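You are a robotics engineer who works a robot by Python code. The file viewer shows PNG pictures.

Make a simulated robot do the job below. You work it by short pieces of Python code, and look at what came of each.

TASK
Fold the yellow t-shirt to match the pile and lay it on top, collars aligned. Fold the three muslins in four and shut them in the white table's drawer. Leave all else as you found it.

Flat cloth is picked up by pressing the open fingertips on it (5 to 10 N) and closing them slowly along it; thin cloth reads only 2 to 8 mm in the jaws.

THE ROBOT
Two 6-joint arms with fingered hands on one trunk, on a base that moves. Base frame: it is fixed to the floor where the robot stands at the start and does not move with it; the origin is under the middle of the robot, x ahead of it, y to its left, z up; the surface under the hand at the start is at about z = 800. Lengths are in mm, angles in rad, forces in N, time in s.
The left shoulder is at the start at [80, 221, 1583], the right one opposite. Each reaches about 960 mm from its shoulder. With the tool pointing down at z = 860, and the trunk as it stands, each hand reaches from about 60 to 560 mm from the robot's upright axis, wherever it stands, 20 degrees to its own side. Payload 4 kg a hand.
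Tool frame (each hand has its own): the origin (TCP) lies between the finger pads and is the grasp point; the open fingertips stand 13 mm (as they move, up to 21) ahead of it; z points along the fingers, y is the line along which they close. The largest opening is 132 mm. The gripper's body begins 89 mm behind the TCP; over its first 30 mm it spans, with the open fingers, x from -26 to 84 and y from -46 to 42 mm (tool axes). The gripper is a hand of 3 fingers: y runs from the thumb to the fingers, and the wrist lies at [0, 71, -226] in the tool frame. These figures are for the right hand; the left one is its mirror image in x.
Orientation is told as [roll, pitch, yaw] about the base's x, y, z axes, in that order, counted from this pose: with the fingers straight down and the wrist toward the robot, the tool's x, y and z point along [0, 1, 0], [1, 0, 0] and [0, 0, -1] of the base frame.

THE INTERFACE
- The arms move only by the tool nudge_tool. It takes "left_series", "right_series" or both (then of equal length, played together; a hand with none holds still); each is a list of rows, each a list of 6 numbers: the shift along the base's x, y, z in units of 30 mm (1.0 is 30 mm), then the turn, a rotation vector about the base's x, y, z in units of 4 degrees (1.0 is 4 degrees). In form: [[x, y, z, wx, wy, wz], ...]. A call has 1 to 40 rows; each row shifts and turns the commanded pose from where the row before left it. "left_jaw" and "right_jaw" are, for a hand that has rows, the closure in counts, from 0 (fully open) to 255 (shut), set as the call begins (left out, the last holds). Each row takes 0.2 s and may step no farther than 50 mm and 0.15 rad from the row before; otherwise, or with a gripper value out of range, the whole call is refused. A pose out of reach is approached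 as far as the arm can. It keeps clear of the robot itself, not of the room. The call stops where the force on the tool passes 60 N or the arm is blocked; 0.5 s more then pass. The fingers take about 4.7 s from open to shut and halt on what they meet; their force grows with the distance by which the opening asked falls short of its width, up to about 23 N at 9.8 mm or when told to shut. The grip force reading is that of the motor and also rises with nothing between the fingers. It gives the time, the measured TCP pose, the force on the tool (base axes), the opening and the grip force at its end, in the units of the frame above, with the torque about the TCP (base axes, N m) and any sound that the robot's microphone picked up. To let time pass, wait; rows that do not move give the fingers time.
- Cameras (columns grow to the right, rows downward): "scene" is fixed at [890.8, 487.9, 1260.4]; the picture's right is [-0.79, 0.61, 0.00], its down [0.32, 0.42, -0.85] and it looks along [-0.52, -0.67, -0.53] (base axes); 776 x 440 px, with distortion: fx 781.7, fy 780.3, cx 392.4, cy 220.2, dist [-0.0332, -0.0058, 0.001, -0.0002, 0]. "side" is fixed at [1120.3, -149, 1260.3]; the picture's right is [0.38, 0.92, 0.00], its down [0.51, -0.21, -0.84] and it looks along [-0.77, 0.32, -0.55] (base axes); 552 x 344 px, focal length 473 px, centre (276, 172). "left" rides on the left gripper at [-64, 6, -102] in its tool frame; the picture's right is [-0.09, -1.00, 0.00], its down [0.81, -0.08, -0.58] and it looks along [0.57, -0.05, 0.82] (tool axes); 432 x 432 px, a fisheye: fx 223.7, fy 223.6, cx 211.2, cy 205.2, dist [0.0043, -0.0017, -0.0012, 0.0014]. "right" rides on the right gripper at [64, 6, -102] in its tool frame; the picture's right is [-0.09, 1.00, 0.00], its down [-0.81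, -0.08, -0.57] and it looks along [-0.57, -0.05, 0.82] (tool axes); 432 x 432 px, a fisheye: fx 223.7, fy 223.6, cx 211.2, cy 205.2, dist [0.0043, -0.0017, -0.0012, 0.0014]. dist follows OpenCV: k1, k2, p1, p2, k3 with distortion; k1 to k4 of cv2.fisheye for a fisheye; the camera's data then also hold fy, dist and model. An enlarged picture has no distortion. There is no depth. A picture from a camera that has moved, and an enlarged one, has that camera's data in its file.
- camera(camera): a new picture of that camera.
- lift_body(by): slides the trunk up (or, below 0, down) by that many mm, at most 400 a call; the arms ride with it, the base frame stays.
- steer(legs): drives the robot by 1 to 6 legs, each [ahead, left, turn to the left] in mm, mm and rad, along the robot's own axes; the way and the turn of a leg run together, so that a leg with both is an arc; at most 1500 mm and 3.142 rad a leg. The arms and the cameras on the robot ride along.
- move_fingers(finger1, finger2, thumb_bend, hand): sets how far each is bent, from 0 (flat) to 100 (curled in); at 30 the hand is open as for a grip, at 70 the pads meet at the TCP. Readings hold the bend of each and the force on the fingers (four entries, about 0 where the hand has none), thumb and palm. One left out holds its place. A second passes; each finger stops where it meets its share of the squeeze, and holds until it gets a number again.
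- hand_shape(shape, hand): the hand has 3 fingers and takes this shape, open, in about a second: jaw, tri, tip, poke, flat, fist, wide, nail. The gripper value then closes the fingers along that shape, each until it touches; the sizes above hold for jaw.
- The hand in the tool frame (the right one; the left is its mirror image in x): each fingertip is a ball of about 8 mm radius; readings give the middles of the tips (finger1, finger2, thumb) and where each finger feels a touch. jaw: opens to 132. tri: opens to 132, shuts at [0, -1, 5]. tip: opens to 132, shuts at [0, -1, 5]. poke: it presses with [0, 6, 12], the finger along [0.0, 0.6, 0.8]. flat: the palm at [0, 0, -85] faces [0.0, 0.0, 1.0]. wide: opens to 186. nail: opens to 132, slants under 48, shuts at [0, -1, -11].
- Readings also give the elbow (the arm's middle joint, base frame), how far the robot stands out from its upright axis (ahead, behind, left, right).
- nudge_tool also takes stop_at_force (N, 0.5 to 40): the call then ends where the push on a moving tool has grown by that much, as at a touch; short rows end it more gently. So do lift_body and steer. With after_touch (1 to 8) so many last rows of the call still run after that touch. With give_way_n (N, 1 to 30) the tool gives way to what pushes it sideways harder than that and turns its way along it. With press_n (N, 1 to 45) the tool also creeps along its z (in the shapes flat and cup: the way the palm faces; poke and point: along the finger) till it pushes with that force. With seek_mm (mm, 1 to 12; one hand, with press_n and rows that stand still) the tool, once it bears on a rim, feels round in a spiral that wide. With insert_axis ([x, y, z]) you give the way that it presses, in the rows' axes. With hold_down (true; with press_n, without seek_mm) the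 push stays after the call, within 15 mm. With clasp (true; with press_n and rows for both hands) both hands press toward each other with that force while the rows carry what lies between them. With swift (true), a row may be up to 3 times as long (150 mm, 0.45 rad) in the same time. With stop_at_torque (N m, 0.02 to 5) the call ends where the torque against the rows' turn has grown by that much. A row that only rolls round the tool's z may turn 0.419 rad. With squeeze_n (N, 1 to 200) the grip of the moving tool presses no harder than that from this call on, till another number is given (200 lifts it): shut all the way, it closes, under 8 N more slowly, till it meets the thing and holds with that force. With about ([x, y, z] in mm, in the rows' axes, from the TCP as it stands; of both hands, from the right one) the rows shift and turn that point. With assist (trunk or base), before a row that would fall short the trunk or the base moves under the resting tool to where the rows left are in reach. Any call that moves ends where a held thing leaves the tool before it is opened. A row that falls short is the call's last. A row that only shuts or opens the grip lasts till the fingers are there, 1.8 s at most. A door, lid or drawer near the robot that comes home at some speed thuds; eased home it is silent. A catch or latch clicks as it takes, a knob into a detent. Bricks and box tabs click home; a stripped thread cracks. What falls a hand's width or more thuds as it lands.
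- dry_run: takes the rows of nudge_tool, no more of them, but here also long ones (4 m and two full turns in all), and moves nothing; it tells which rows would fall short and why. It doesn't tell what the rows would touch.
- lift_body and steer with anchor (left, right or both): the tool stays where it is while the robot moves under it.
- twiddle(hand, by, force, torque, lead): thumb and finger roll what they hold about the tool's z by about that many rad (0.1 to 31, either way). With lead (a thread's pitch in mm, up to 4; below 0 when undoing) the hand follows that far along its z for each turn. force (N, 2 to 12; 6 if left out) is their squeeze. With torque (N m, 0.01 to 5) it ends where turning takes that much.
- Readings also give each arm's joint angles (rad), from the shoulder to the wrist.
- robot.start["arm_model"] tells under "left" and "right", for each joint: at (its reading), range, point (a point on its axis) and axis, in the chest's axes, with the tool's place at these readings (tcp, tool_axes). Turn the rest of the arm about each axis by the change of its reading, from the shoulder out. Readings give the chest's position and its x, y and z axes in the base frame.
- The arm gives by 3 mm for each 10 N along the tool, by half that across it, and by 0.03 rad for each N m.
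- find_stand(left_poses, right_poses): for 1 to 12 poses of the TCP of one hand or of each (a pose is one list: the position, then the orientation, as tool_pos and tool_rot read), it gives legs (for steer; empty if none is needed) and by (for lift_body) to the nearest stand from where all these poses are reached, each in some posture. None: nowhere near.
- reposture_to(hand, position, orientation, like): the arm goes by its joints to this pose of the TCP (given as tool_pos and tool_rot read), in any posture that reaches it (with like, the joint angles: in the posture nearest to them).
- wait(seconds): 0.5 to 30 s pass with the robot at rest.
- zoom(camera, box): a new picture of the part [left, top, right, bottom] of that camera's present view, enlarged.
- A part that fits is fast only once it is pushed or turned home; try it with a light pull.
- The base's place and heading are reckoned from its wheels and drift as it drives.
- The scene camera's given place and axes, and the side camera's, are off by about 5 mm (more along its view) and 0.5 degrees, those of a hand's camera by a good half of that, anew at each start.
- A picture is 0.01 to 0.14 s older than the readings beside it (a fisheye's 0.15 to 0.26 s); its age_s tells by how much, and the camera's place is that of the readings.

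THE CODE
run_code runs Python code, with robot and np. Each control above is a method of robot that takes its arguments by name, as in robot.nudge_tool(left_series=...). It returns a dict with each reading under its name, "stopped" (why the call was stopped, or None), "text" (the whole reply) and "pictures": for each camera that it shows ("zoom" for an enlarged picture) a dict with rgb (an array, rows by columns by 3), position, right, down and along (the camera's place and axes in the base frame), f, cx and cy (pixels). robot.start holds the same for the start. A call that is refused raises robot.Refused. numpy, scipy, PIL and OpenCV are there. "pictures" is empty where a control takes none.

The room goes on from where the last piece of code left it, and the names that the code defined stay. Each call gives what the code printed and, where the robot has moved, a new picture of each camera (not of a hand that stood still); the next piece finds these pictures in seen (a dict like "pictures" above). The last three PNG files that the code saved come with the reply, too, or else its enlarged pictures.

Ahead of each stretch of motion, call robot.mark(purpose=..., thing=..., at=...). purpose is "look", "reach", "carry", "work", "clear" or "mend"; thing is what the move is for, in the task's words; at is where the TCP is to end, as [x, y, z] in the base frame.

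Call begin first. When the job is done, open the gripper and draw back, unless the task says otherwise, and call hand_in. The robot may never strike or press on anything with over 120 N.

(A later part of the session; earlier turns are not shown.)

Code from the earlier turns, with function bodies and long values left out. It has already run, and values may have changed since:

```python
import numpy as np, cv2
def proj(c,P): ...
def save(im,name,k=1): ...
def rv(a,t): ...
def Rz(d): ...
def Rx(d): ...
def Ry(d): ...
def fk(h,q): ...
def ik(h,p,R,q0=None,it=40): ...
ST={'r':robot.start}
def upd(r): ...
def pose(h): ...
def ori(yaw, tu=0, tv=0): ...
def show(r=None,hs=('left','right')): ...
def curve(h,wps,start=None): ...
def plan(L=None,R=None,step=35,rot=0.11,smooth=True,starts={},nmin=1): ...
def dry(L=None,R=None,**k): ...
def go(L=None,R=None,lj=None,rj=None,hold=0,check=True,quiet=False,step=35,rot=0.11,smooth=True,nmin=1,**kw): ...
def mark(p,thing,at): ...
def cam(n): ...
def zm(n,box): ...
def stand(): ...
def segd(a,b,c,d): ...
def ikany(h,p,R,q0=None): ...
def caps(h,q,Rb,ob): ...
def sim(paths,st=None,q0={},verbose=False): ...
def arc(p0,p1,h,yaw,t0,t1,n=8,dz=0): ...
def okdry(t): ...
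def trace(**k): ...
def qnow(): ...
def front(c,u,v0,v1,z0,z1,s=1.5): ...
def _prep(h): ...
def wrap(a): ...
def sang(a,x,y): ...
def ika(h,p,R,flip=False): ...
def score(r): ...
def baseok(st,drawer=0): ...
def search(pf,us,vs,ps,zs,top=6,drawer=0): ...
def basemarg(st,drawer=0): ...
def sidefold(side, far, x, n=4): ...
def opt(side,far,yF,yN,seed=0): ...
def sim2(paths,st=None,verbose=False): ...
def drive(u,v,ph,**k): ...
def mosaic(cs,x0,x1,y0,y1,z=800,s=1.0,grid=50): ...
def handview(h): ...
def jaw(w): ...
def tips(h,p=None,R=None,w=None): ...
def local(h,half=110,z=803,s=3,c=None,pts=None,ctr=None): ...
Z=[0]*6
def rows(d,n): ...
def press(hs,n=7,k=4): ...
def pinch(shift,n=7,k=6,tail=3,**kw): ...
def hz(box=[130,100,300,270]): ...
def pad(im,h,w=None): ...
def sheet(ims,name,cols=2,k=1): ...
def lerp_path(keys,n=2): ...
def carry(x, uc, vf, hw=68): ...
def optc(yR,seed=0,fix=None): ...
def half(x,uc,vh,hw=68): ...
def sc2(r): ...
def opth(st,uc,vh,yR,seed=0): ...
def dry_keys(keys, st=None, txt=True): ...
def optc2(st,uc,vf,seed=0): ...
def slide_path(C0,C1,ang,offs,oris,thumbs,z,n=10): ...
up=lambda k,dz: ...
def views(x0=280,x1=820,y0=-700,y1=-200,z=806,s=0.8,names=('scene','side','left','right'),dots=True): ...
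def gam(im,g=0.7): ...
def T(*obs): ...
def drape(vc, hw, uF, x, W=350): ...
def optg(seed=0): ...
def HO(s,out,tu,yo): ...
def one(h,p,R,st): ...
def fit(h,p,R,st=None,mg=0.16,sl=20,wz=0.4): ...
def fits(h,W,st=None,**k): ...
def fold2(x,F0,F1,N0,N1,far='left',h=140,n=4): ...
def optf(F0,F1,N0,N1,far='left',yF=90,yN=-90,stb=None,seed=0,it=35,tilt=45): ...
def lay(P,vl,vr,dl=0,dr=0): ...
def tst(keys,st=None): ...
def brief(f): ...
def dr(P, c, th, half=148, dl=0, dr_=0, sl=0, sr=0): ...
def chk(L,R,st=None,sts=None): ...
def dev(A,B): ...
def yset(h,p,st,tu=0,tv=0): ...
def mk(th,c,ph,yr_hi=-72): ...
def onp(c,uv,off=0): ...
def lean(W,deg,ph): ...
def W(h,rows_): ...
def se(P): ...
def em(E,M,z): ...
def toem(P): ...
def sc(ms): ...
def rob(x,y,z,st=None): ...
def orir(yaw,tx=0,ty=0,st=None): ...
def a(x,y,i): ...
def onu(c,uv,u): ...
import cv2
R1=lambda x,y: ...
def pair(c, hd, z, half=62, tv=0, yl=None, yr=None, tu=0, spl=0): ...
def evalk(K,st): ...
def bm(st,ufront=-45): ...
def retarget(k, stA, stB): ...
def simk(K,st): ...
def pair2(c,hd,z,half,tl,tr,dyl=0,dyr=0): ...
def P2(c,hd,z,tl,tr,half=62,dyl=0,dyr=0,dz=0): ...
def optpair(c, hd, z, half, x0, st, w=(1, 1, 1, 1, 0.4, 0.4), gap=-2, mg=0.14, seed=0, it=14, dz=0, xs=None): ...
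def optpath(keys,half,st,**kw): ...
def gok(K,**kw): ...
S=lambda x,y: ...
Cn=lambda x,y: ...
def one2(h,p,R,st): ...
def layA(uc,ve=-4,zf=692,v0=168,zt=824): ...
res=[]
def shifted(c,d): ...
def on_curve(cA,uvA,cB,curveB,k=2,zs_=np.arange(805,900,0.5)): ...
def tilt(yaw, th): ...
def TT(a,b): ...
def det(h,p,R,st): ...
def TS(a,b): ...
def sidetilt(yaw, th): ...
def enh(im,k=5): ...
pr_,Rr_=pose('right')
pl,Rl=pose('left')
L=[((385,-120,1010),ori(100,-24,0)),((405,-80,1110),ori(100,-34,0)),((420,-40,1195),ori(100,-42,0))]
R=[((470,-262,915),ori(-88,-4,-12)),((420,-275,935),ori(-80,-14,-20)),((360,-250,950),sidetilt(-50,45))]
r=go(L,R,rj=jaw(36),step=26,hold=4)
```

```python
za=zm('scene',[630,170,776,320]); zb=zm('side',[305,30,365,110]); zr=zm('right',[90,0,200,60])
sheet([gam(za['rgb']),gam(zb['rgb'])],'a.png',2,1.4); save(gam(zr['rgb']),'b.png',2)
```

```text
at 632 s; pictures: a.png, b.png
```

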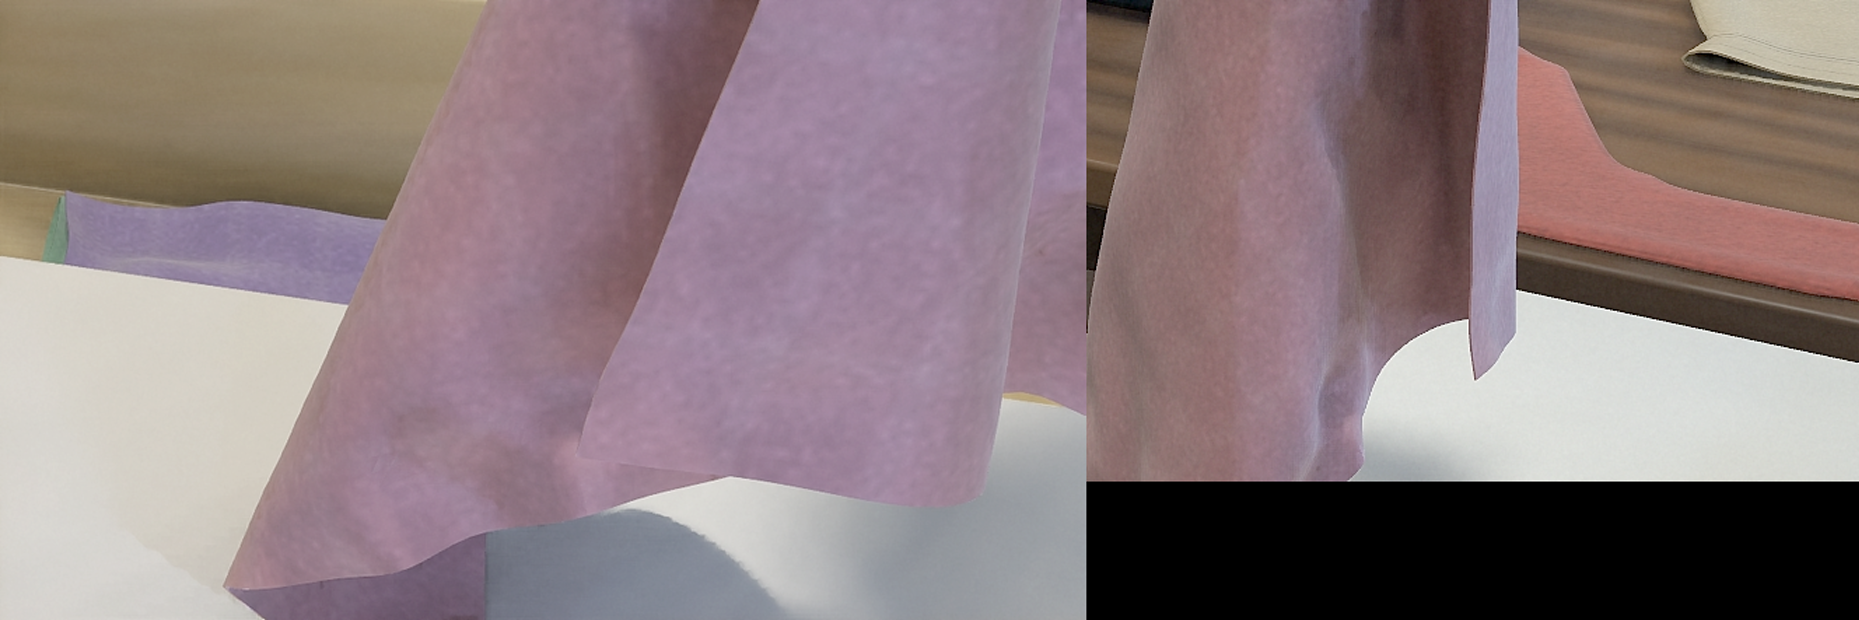

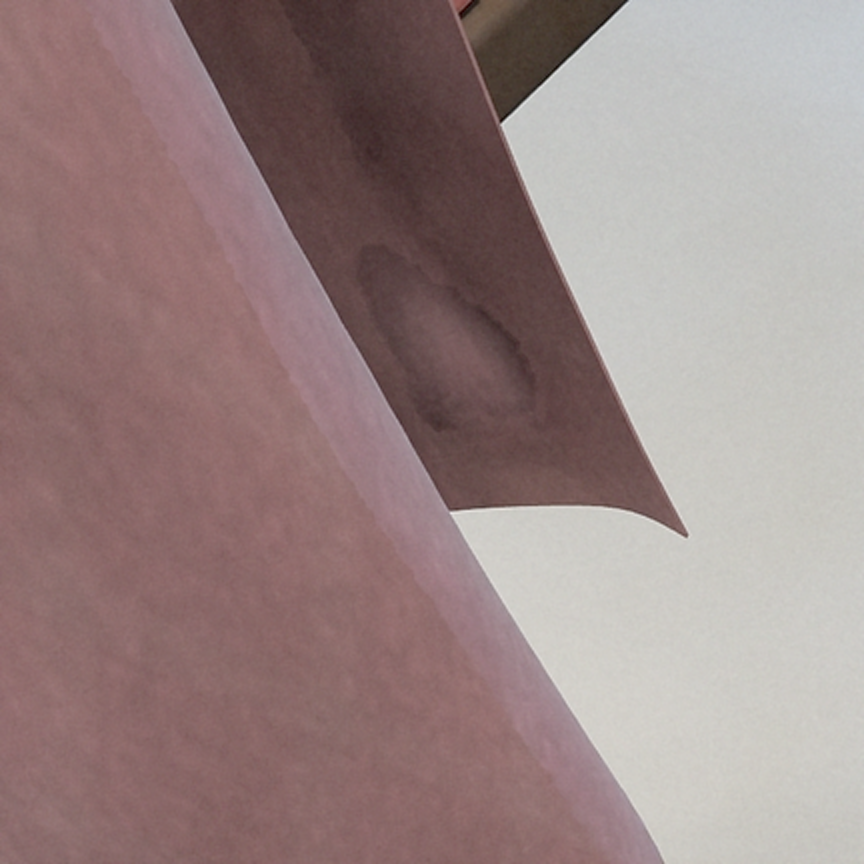

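```python
off=np.array([-11,-13,0])
A=lambda a,b:(za,(a/1.4,b/1.4)); B=lambda a,b:(zb,((a-1086)/1.4,b/1.4))
Pt=T(A(579,455),B(1476,379)); Pb=T(A(975,497),B(1515,333))
print('tip',(Pt+off).round(),'bottom left',(Pb+off).round(),'dist',np.linalg.norm(Pt+off-pose('left')[0]).round())
print('with hand cam',T((shifted(za,off),(579/1.4,455/1.4)),(zr,(688/2,537/2))).round())
eS=[(1476-1086,379),(1471-1086,345),(1471-1086,280),(1472-1086,200),(1479-1086,110),(1488-1086,0)]
for uv in [(595,392),(640,290),(690,170),(758,0)]:
    b=on_curve(za,(uv[0]/1.4,uv[1]/1.4),zb,eS,k=1.4,zs_=np.arange(880,1100,0.5)); print(uv,round(b[0],1),(b[1]+off).round())
st=stand()
for y_,th in [(0,50),(-10,50),(-20,50),(-10,60),(-20,60),(-30,55)]:
    Rq=sidetilt(y_,th); print(y_,th,[np.round(one2('right',np.array([465,-65,920])-d*Rq[:,2],Rq,st),2).tolist() for d in (0,70)])
```

```text
[502. -73. 918.] [0.3, 0.3]
[482.  -2. 905.] [2.6, 2.6]
tip [491. -86. 918.] bottom left [471. -15. 905.] dist 290.0
[497. -89. 919.] [3.6, 3.6]
with hand cam [497. -89. 919.]
(595, 392) 0.2 [488. -85. 930.]
(640, 290) 0.2 [484. -81. 950.]
(690, 170) 0.8 [482. -77. 974.]
(758, 0) 0.5 [ 480.  -73. 1007.]
0 50 [[-0.06, 39.47, 174.96], [-0.25, 67.82, 172.53]]
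-10 50 [[0.01, 63.88, 161.52], [-0.17, 99.89, 156.99]]
-20 50 [[0.12, 88.22, 148.6], [-0.05, 131.84, 141.44]]
-10 60 [[0.03, 46.03, 165.2], [-0.14, 75.3, 159.86]]
-20 60 [[0.15, 72.05, 149.67], [-0.03, 109.22, 141.32]]
-30 55 [[0.28, 105.24, 135.37], [0.11, 153.35, 124.31]]
at 632 s; pictures: none, as the robot has not moved
```

```python
for cz in (1490,1530,1570):
    stt=(st[0],st[1],st[2],cz)
    print(cz,'left',[(y_,tu)+tuple(np.round(one2('left',(420,-40,1195),ori(y_,tu,0),stt)[:1],2).tolist()) for y_,tu in [(100,-42),(80,-42),(80,-55),(65,-55),(65,-65)]])
    for y_,th in [(-5,40),(-15,40),(-15,55),(-25,45),(-25,60)]:
        Rq=sidetilt(y_,th); print('   ',y_,th,[np.round(one2('right',np.array([487,-68,930])-d*Rq[:,2],Rq,stt)[:2],2).tolist() for d in (0,55)])
print(det('right',(487,-68,930),sidetilt(-10,50),st))
```

```text
1490 left [(100, -42, 0.21), (80, -42, 0.24), (80, -55, 0.19), (65, -55, 0.21), (65, -65, 0.19)]
    -5 40 [[-0.06, 54.18], [-0.21, 82.68]]
    -15 40 [[0.03, 76.51], [-0.12, 110.44]]
    -15 55 [[0.07, 59.17], [-0.07, 87.79]]
    -25 45 [[0.16, 95.93], [0.02, 134.25]]
    -25 60 [[0.21, 76.87], [0.07, 109.14]]
1530 left [(100, -42, 0.27), (80, -42, 0.29), (80, -55, 0.26), (65, -55, 0.27), (65, -65, 0.26)]
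    -5 40 [[0.05, 30.13], [-0.12, 60.15]]
    -15 40 [[0.12, 51.66], [-0.04, 86.92]]
    -15 55 [[0.16, 32.41], [0.0, 61.79]]
    -25 45 [[0.23, 69.52], [0.09, 108.72]]
    -25 60 [[0.27, 48.42], [0.13, 80.97]]
1570 left [(100, -42, 0.34), (80, -42, 0.35), (80, -55, 0.33), (65, -55, 0.34), (65, -65, 0.34)]
    -5 40 [[0.23, 4.65], [-0.01, 36.01]]
    -15 40 [[0.23, 25.39], [0.05, 61.8]]
    -15 55 [[0.3, 4.42], [0.1, 34.44]]
    -25 45 [[0.32, 41.77], [0.16, 81.71]]
    -25 60 [[0.36, 18.84], [0.2, 51.6]]
(array([ 0.03,  0.42,  0.  ,  0.99,  0.91, -2.  ,  0.03]), array([1.84, 1.57, 0.96, 1.96, 0.01, 2.97]))
at 632 s; pictures: none, as the robot has not moved
```

```python
pl,Rl=pose('left'); Rl2=Rz(-40)@Rl
Rq=sidetilt(-26,52); Pq=np.array([455,-108,932.]); pre=Pq-85*Rq[:,2]; print(pre.round())
print(one2('left',pl,Rl2,st),one2('right',pre,Rq,st),one2('right',Pq,Rq,st))
L=[(pl+[0,0,8],Rl2)]; R=[(pre,Rq)]
plan(L,R); print(sim2(trace()))
```

```text
[ 426. -168.  984.]
(np.float64(0.17713971666857886), np.float64(319.4565177555029), np.float64(137.47578790367723)) (np.float64(-0.11140235799850062), np.float64(167.2022743446148), np.float64(129.68141500562126)) (np.float64(0.10331633013187069), np.float64(115.5586886311437), np.float64(137.83620334036848))
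{'slack': 167, 'marg': -0.11, 'gap': 160, 'body': 27, 'vmin': -471, 'zlow': 983}
at 632 s; pictures: none, as the robot has not moved
```

```python
Rq=sidetilt(-30,56); Pq=np.array([484,-25,935.]); pre=Pq-85*Rq[:,2]; print(pre.round())
L=[((450,45,1203),Rl2)]; R=[(pre,Rq)]
print(one2('left',*L[0],st),one2('right',pre,Rq,st),one2('right',Pq,Rq,st))
plan(L,R); res=sim2(trace()); print(res); assert res['marg']>0.04
r=go(L,R,step=20,hold=4)
za=zm('scene',[620,120,776,330]); zb=zm('side',[290,10,380,120]); zr=zm('right',[90,0,330,240])
sheet([gam(za['rgb']),gam(zb['rgb'])],'a.png',2,1.4); save(gam(zr['rgb']),'b.png',2.2)
```

```text
[449. -86. 983.]
(np.float64(0.042149828590909655), np.float64(295.2798322386705), np.float64(152.27644466286688)) (np.float64(0.1501186425744354), np.float64(159.4199452156123), np.float64(126.88494689764622)) (np.float64(0.3486025233460237), np.float64(98.6461740001763), np.float64(140.57280022797886))
{'slack': 159, 'marg': 0.02, 'gap': 170, 'body': 27, 'vmin': -471, 'zlow': 983}
Traceback (most recent call last):
  File "code279", line 4, in <module>
    plan(L,R); res=sim2(trace()); print(res); assert res['marg']>0.04
                                                     ^^^^^^^^^^^^^^^^
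AssertionError
at 632 s; pictures: none, as the robot has not moved
```

```python
for o_ in [(60,-48,12),(60,-55,10),(60,-52,0)]: print(o_,np.round(one2('left',(455,45,1203),ori(*o_),st),2))
L=[((455,45,1203),ori(60,-52,6))]
plan(L,R); res=sim2(trace()); print(res); assert res['marg']>0.0
r=go(L,R,step=20,hold=4)
za=zm('scene',[620,120,776,330]); zb=zm('side',[290,10,380,120]); zr=zm('right',[90,0,330,240])
sheet([gam(za['rgb']),gam(zb['rgb'])],'a.png',2,1.4); save(gam(zr['rgb']),'b.png',2.2)
```

```text
(60, -48, 12) [  0.16 349.49 134.4 ]
(60, -55, 10) [  0.24 363.11 124.72]
(60, -52, 0) [  0.17 364.41 129.13]
{'slack': 159, 'marg': 0.02, 'gap': 165, 'body': 27, 'vmin': -471, 'zlow': 983}
l [ 454.2   45.  1203.2] rpy [-50. -18.  68.] F [ 0.7  2.2 -4.1] w 0.0 g 22.7 ff [0.0, 0.0, 0.0, 0.0, 0.0]
r [449.4 -85.9 982. ] rpy [ 56.  -0. -30.] F [-3.6  0.1 -1.7] w 35.1 g 0.2 ff [0.0, 0.0, 0.0, 0.1, 0.0]
t 635.2 base [-92. -65.] 4.8 chest z 1490.8
at 636 s; pictures: scene, right, left, side, a.png, b.png
```

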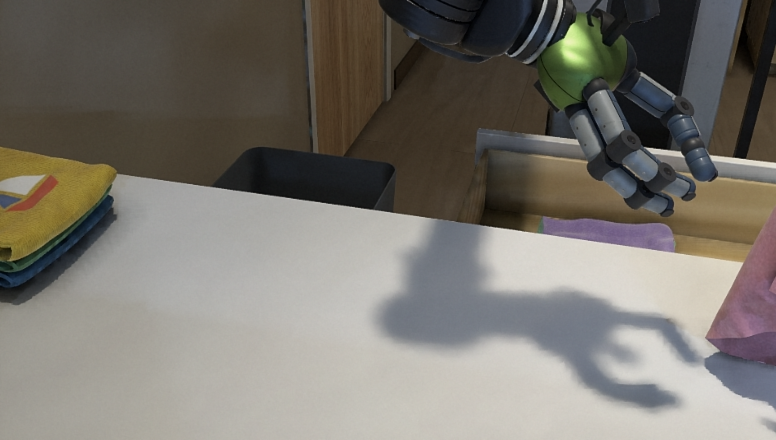

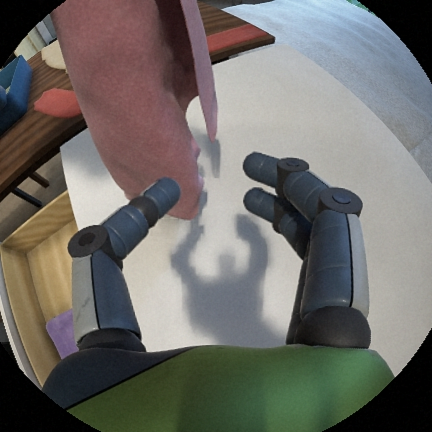

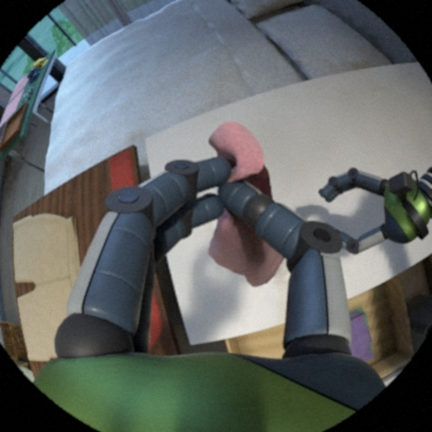

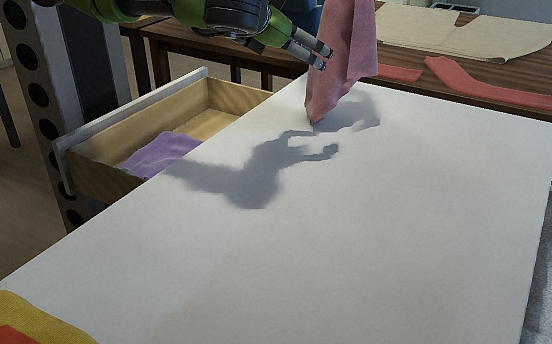

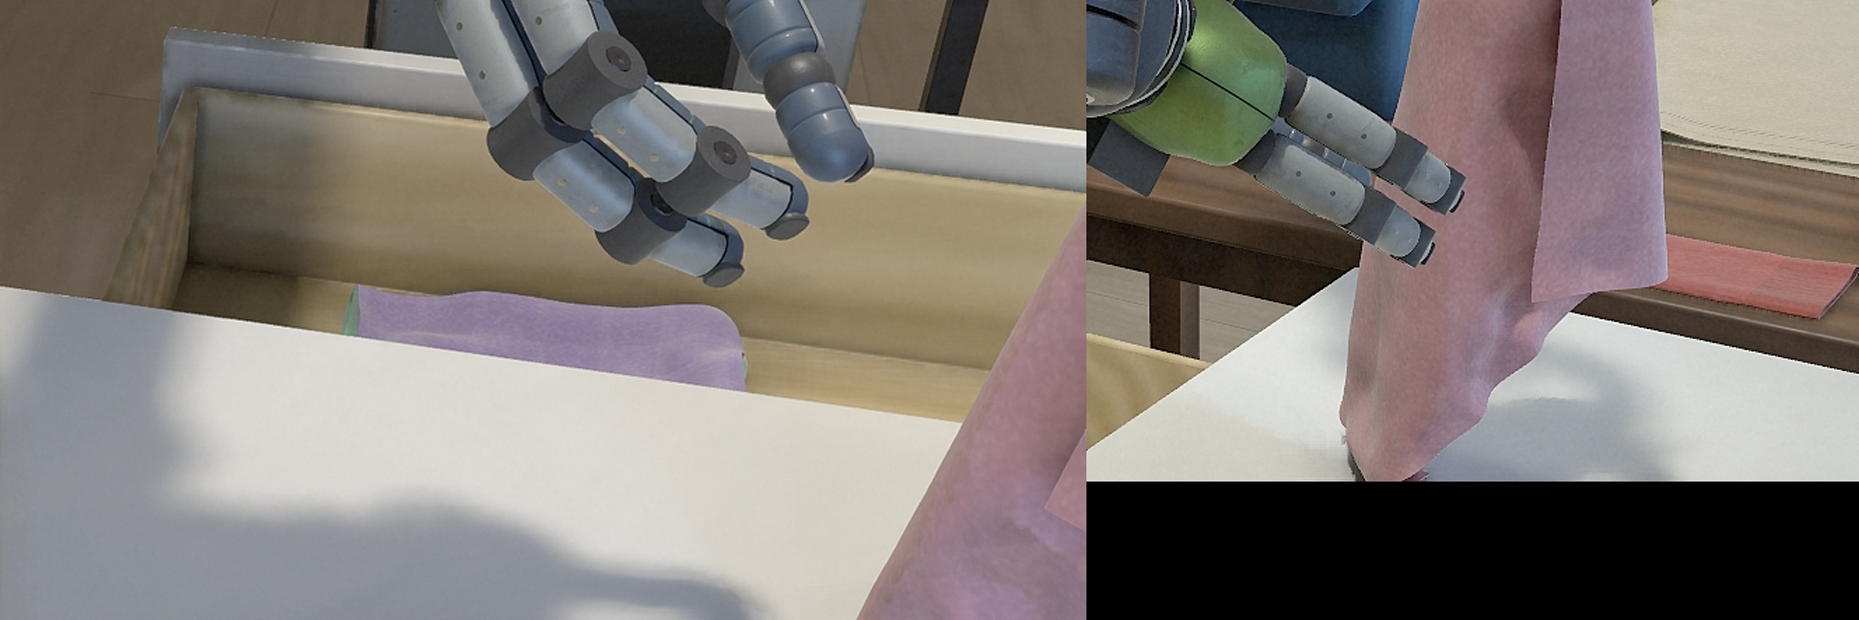

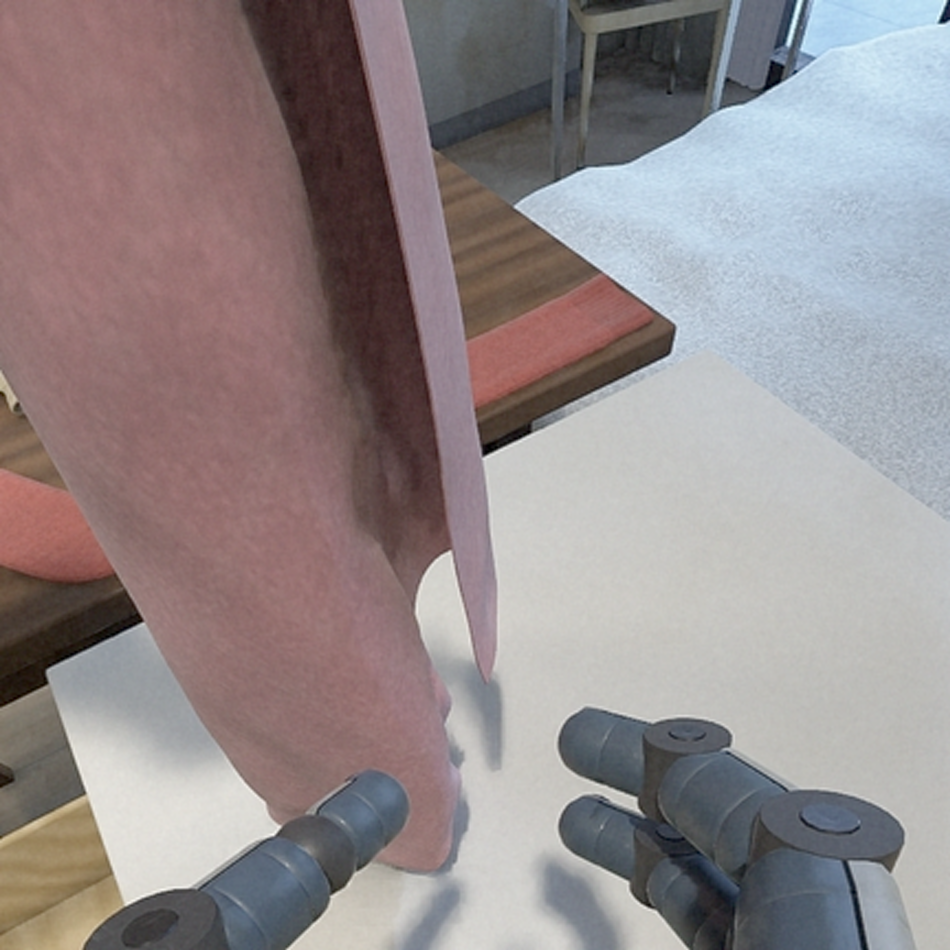

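```python
import inspect
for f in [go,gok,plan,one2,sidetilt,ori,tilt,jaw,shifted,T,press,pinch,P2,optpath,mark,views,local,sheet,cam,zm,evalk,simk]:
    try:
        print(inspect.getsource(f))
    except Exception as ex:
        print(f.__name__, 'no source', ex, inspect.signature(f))
print(pose('left'),pose('right'))
print(off)
```

```text
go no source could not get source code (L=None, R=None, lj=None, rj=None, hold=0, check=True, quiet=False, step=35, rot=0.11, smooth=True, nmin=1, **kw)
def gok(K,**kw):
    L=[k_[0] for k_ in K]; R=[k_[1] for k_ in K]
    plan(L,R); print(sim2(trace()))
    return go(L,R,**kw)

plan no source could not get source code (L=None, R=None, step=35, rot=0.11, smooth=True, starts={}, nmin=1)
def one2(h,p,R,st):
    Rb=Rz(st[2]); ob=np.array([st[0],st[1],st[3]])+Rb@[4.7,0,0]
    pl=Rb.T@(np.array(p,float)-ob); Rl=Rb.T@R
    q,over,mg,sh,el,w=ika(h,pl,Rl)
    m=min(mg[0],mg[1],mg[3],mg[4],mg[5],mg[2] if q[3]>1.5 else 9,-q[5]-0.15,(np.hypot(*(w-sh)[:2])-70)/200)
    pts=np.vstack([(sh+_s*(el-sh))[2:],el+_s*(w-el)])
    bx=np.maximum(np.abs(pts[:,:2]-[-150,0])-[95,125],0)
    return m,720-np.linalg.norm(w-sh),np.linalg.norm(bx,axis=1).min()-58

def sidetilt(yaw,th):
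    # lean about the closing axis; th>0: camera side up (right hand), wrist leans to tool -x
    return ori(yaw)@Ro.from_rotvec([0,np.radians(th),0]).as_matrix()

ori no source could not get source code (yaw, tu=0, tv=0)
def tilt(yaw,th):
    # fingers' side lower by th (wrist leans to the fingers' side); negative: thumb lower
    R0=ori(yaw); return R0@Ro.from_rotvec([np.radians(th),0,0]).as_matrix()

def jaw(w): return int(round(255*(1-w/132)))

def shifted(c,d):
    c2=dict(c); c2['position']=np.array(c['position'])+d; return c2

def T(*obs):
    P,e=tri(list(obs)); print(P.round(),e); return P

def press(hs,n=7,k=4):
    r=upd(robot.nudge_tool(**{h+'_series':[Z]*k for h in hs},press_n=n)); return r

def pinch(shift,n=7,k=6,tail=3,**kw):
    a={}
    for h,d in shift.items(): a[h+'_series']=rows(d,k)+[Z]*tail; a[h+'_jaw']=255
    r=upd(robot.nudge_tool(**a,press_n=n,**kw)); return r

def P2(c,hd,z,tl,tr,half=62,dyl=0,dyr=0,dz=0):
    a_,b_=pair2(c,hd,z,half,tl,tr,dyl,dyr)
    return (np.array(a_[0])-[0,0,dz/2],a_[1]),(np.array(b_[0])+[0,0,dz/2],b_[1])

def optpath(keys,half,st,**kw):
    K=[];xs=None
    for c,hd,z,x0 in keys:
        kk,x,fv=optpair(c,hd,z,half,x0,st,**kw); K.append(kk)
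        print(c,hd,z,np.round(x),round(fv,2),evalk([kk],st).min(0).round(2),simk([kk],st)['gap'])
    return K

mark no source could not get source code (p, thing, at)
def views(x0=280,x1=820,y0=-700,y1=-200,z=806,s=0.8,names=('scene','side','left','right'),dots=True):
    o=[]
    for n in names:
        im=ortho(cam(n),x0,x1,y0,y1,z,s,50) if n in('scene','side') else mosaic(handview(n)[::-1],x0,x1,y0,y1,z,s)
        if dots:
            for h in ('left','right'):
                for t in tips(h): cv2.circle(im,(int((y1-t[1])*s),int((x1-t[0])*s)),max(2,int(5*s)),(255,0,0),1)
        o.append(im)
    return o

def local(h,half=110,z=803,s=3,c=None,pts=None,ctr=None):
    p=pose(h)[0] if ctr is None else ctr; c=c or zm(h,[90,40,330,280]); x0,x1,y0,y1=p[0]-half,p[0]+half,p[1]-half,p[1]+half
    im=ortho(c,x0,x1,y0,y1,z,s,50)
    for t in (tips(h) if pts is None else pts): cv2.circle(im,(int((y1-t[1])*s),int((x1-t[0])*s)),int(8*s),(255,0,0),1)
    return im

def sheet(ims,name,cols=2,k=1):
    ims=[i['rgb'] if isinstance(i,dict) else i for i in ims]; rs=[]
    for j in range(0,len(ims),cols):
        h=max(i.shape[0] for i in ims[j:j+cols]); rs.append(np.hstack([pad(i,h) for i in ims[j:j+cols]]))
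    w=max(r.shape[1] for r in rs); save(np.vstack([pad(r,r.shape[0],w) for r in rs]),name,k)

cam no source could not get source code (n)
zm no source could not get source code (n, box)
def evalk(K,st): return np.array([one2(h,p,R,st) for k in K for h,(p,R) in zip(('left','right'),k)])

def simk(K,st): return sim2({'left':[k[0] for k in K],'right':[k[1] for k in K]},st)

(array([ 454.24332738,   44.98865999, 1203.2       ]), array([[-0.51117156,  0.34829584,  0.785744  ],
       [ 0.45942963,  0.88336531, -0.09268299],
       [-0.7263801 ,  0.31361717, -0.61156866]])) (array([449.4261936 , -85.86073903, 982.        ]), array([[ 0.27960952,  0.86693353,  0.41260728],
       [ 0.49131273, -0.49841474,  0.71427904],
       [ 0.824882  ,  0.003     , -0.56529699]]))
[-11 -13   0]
at 636 s; pictures: none, as the robot has not moved
```

```python
Pq=np.array([500,-15,925.])
def boxat(c,P,r):
    p=proj(c,np.array(P,float)); p=np.array(p).ravel()
    return [int(p[0]-r),int(p[1]-r),int(p[0]+r),int(p[1]+r)]
cs=cam('scene'); cd=cam('side'); cr=cam('right')
print(boxat(cs,Pq,70),boxat(cd,Pq,45))
za=zm('scene',boxat(cs,Pq-off,80)); zb=zm('side',boxat(cd,Pq-off,50)); zr=cr
print(za['rgb'].shape,zb['rgb'].shape,zr['rgb'].shape)
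ia=cv2.resize(za['rgb'],None,fx=1.5,fy=1.5,interpolation=cv2.INTER_CUBIC); ib=cv2.resize(zb['rgb'],None,fx=1.5,fy=1.5,interpolation=cv2.INTER_CUBIC); ir=cv2.resize(zr['rgb'],None,fx=2.2,fy=2.2,interpolation=cv2.INTER_CUBIC)
save(ia,'a.png'); save(ib,'b.png'); save(ir,'c.png')
```

```text
[681, 213, 821, 353] [303, 33, 393, 123]
Traceback (most recent call last):
  File "code282", line 7, in <module>
    za=zm('scene',boxat(cs,Pq-off,80)); zb=zm('side',boxat(cd,Pq-off,50)); zr=cr
Refused: 852 is not a number from 0 to 776
at 637 s; pictures: none, as the robot has not moved
```

```python
za=zm('scene',[646,210,776,370]); zb=zm('side',boxat(cd,Pq-off,50)); zr=cr
print(za['rgb'].shape,zb['rgb'].shape,zr['rgb'].shape)
ia=cv2.resize(za['rgb'],None,fx=1.5,fy=1.5,interpolation=cv2.INTER_CUBIC); ib=cv2.resize(zb['rgb'],None,fx=1.5,fy=1.5,interpolation=cv2.INTER_CUBIC); ir=cv2.resize(zr['rgb'],None,fx=2.2,fy=2.2,interpolation=cv2.INTER_CUBIC)
save(ia,'a.png'); save(ib,'b.png'); save(ir,'c.png')
```

```text
(443, 776, 3) (344, 552, 3) (432, 432, 3)
at 637 s; pictures: a.png, b.png, c.png
```

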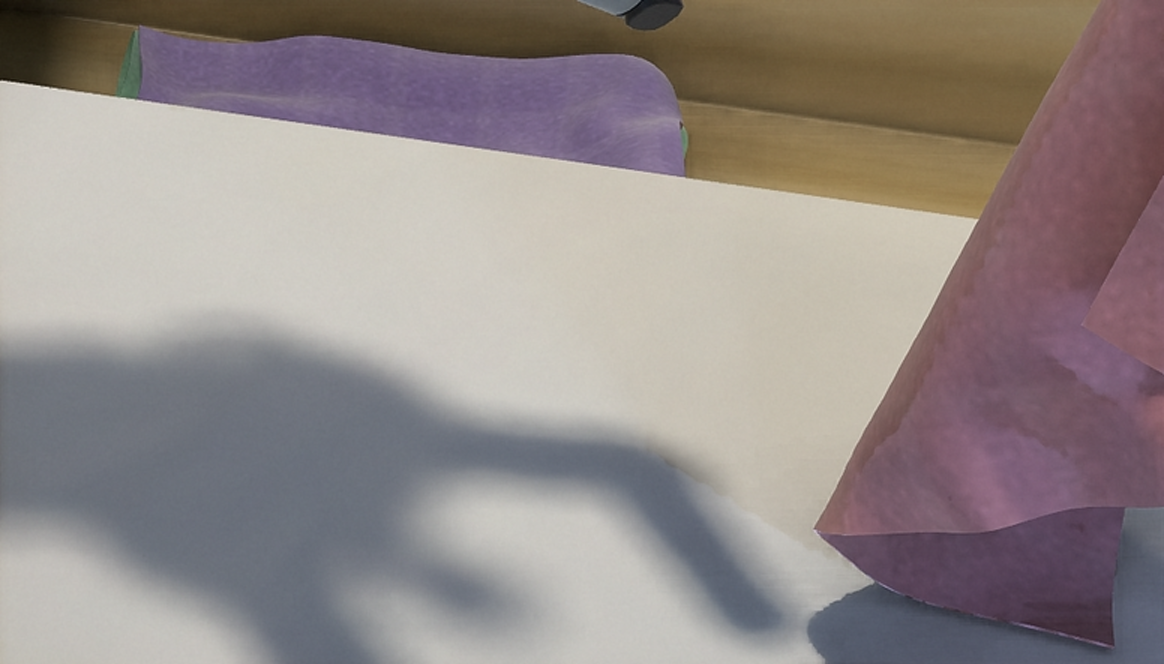

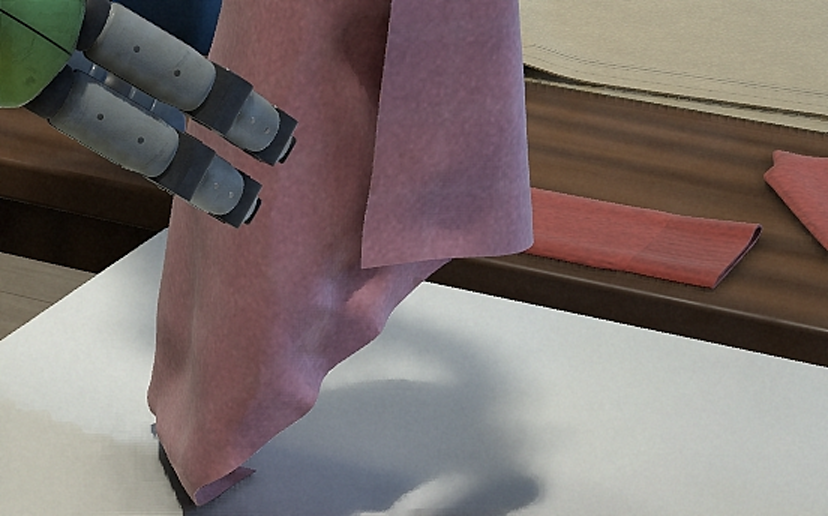

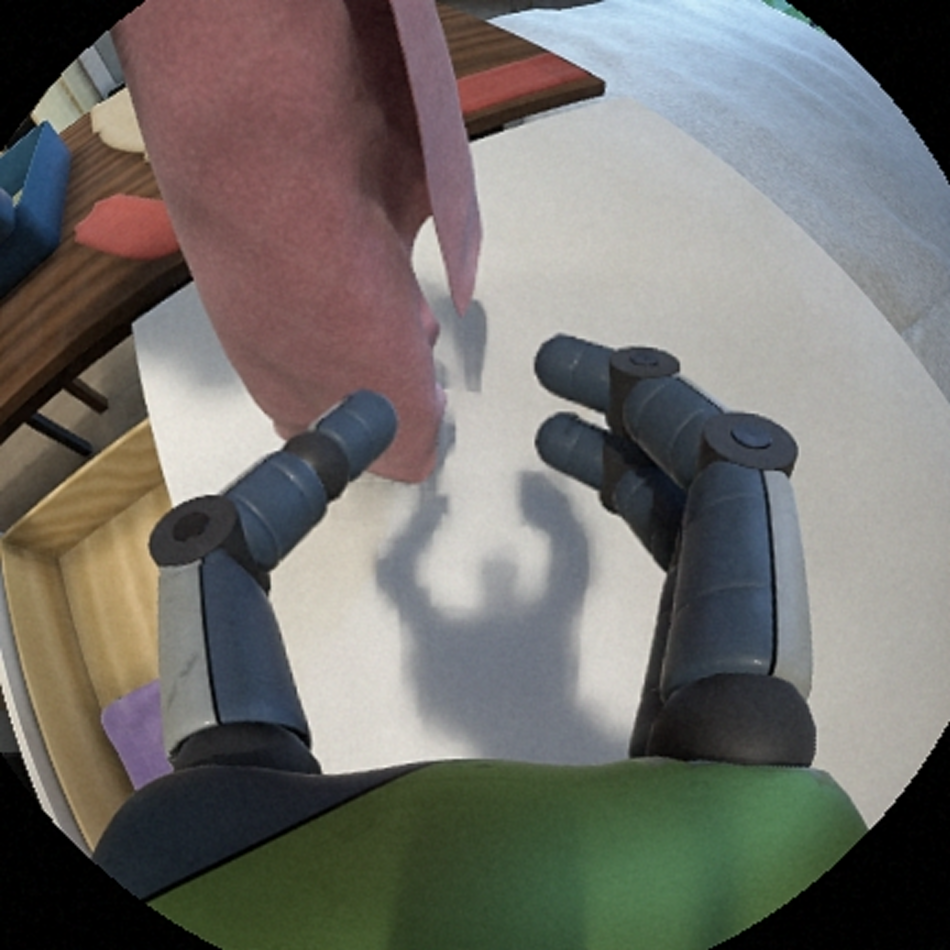

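```python
A_=(shifted(za,off),(1085/1.5,325/1.5)); B_=(shifted(zb,off),(362/1.5,267/1.5)); C_=(zr,(461/2.2,316/2.2))
T(A_,B_); T(A_,C_); T(B_,C_); tipP=T(A_,B_,C_)
# other end of the flap's lower hem
T((shifted(zb,off),(531/1.5,250/1.5)),(zr,(481/2.2,232/2.2)))
print(tips('right'))
for t in tips('right'): print(np.array(proj(shifted(zb,off),t))*1.5, np.array(proj(zr,t))*2.2)
print(np.round(pose('right')[1],2))
```

```text
[478. -12. 916.] [0.3, 0.3]
[488. -16. 921.] [1.6, 1.6]
[485. -21. 923.] [3.1, 3.1]
[485. -16. 920.] [2.8, 4.5, 3.5]
[527.  25. 918.] [2.3, 2.3]
[[ 477.14220766  -89.37325039  989.12354046]
 [ 470.85476356 -100.43725637  967.90100955]
 [ 427.67845751  -69.12511975  980.37364747]]
[282.000454   134.92361283] [561.82642315 367.19343392]
[246.35911188 203.95556022] [559.88908574 447.46543516]
[174.79343896 117.7013927 ] [354.78447221 425.66676368]
[[ 0.28  0.87  0.41]
 [ 0.49 -0.5   0.71]
 [ 0.82  0.   -0.57]]
at 637 s; pictures: none, as the robot has not moved
```

```python
mark('mend','pink muslin',[499,-3,938])
Rq2=sidetilt(-35,56)
print(one2('right',(499,-3,938),Rq2,ST if False else (-92,-65,4.8,1490.8)))
r=go(R=[((478,-36,950),Rq2),((499,-3,938),Rq2)],step=25,hold=2)
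print(pose('right')[0])
zr=cam('right'); zb=zm('side',boxat(cd,Pq-off,60)); za=zm('scene',[616,190,776,370])
sheet([cv2.resize(zr['rgb'],None,fx=2,fy=2,interpolation=cv2.INTER_CUBIC),cv2.resize(zb['rgb'],None,fx=1.5,fy=1.5,interpolation=cv2.INTER_CUBIC)],'a.png',2)
```

```text
(np.float64(0.4749793297651561), np.float64(99.02725943091195), np.float64(139.83231073227498))
l [ 454.2   45.1 1203.1] rpy [-50. -18.  68.] F [ 0.9  1.8 -3.9] w 0.0 g 23.4 ff [0.0, 0.0, 0.0, 0.0, 0.1]
r [498.9  -2.8 937.7] rpy [ 56.   0. -35.] F [-3.5  0.4 -1.6] w 35.4 g 0.0 ff [0.0, 0.0, 0.0, 0.0, 0.0]
t 639.2 base [-92. -65.] 4.8 chest z 1490.8 
[498.87494447  -2.79280877 937.7       ]
at 640 s; pictures: scene, right, side, a.png
```

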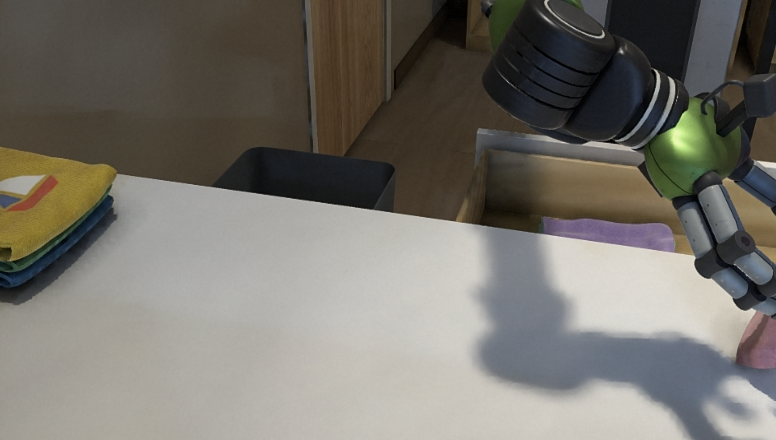

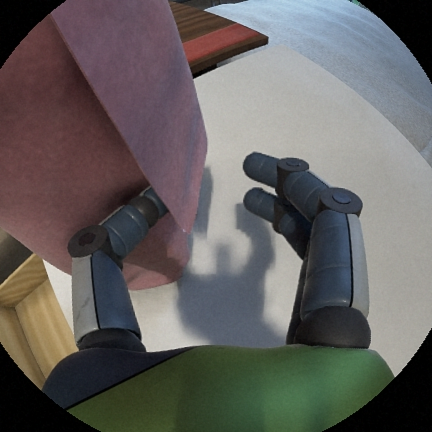

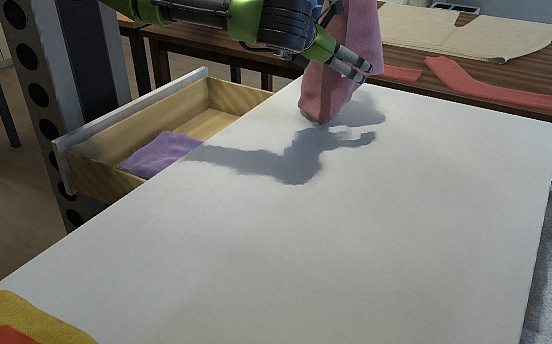

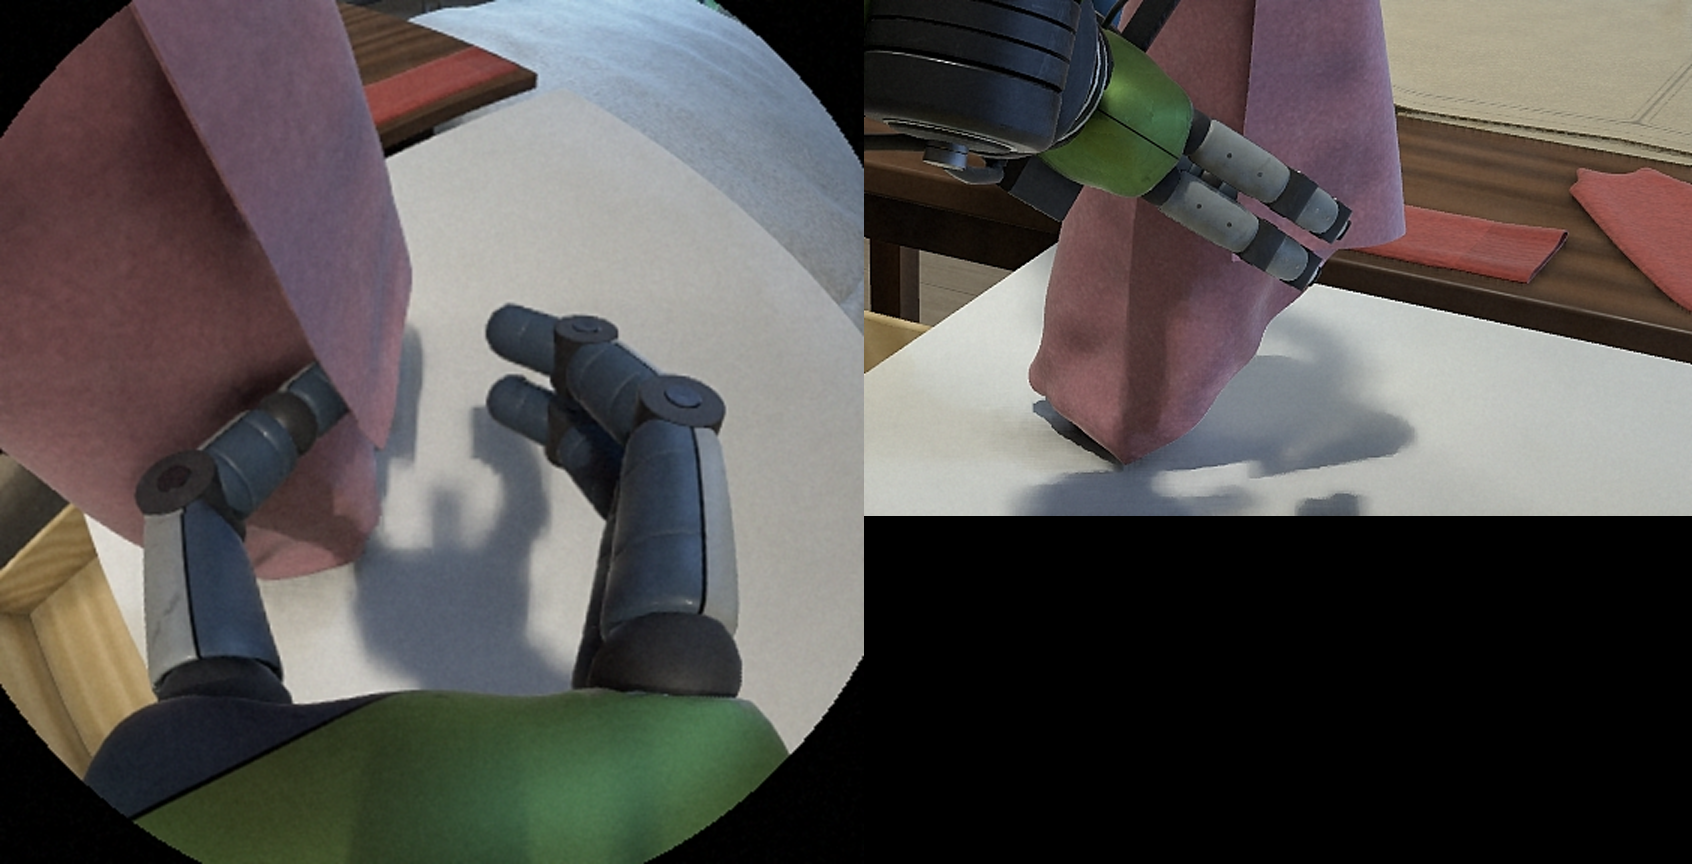

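```python
p_,R_=pose('right')
tp=T((shifted(zb,off),((1236-864)/1.5,261/1.5)),(zr,(384/2,449/2)))
print('tip in tool',(R_.T@(tp-p_)).round())
ib=cv2.resize(zb['rgb'],None,fx=2,fy=2,interpolation=cv2.INTER_CUBIC); ir=cv2.resize(zr['rgb'],None,fx=2,fy=2,interpolation=cv2.INTER_CUBIC)
for t in ([12,0,5],[-12,0,5],[0,0,4]):
    P_=p_+R_@t
    cv2.circle(ib,tuple(int(2*a) for a in np.ravel(proj(shifted(zb,off),P_))),6,(0,255,0),1)
    cv2.circle(ir,tuple(int(2*a) for a in np.ravel(proj(zr,P_))),6,(0,255,0),1)
sheet([ir,ib],'a.png',2)
```

```text
[480.  -5. 917.] [3.6, 3.6]
tip in tool [-25. -14.   1.]
at 640 s; pictures: a.png
```

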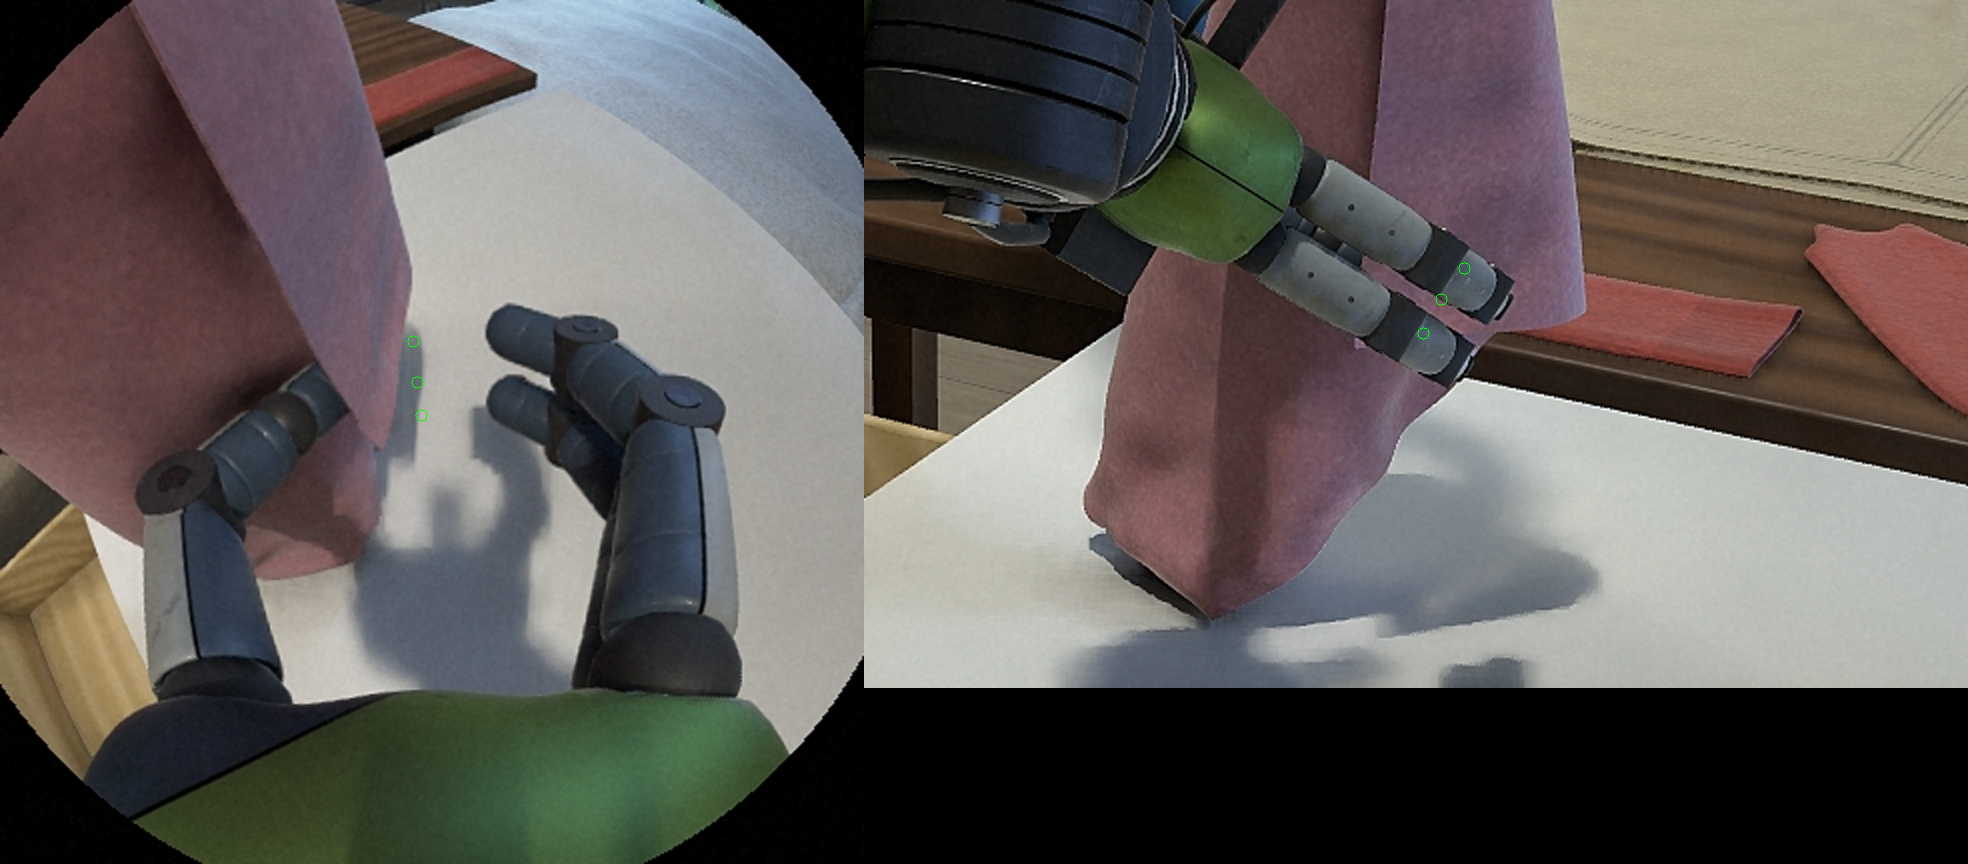

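```python
mark('mend','pink muslin',[499,-3,938])
r=upd(robot.nudge_tool(right_series=[Z]*7,right_jaw=255)); show()
zr=cam('right'); zb=zm('side',boxat(cd,Pq-off,60))
sheet([cv2.resize(zr['rgb'],None,fx=2,fy=2,interpolation=cv2.INTER_CUBIC),cv2.resize(zb['rgb'],None,fx=1.5,fy=1.5,interpolation=cv2.INTER_CUBIC)],'a.png',2)
st=(-92,-65,4.8,1490.8)
for h,p,R in [('left',(520,92,1195),ori(92,-42)),('right',(520,-143,1195),ori(-78,-44,-6))]:
    print(h,np.round(one2(h,p,R,st),2))
```

```text
l [ 454.2   45.  1203.1] rpy [-50. -18.  68.] F [ 0.6  2.  -4.3] w 0.0 g 23.4 ff [0.0, 0.1, 0.1, 0.0, 0.0]
r [498.8  -2.9 937.8] rpy [ 56.   0. -35.] F [-3.3  0.5 -1.1] w 0.0 g 22.9 ff [0.0, 0.1, 0.0, 0.1, 0.0]
t 642.5 base [-92. -65.] 4.8 chest z 1490.8 
left [  0.4  301.22 147.54]
right [  0.34 324.31 141.9 ]
at 643 s; pictures: scene, right, side, a.png
```

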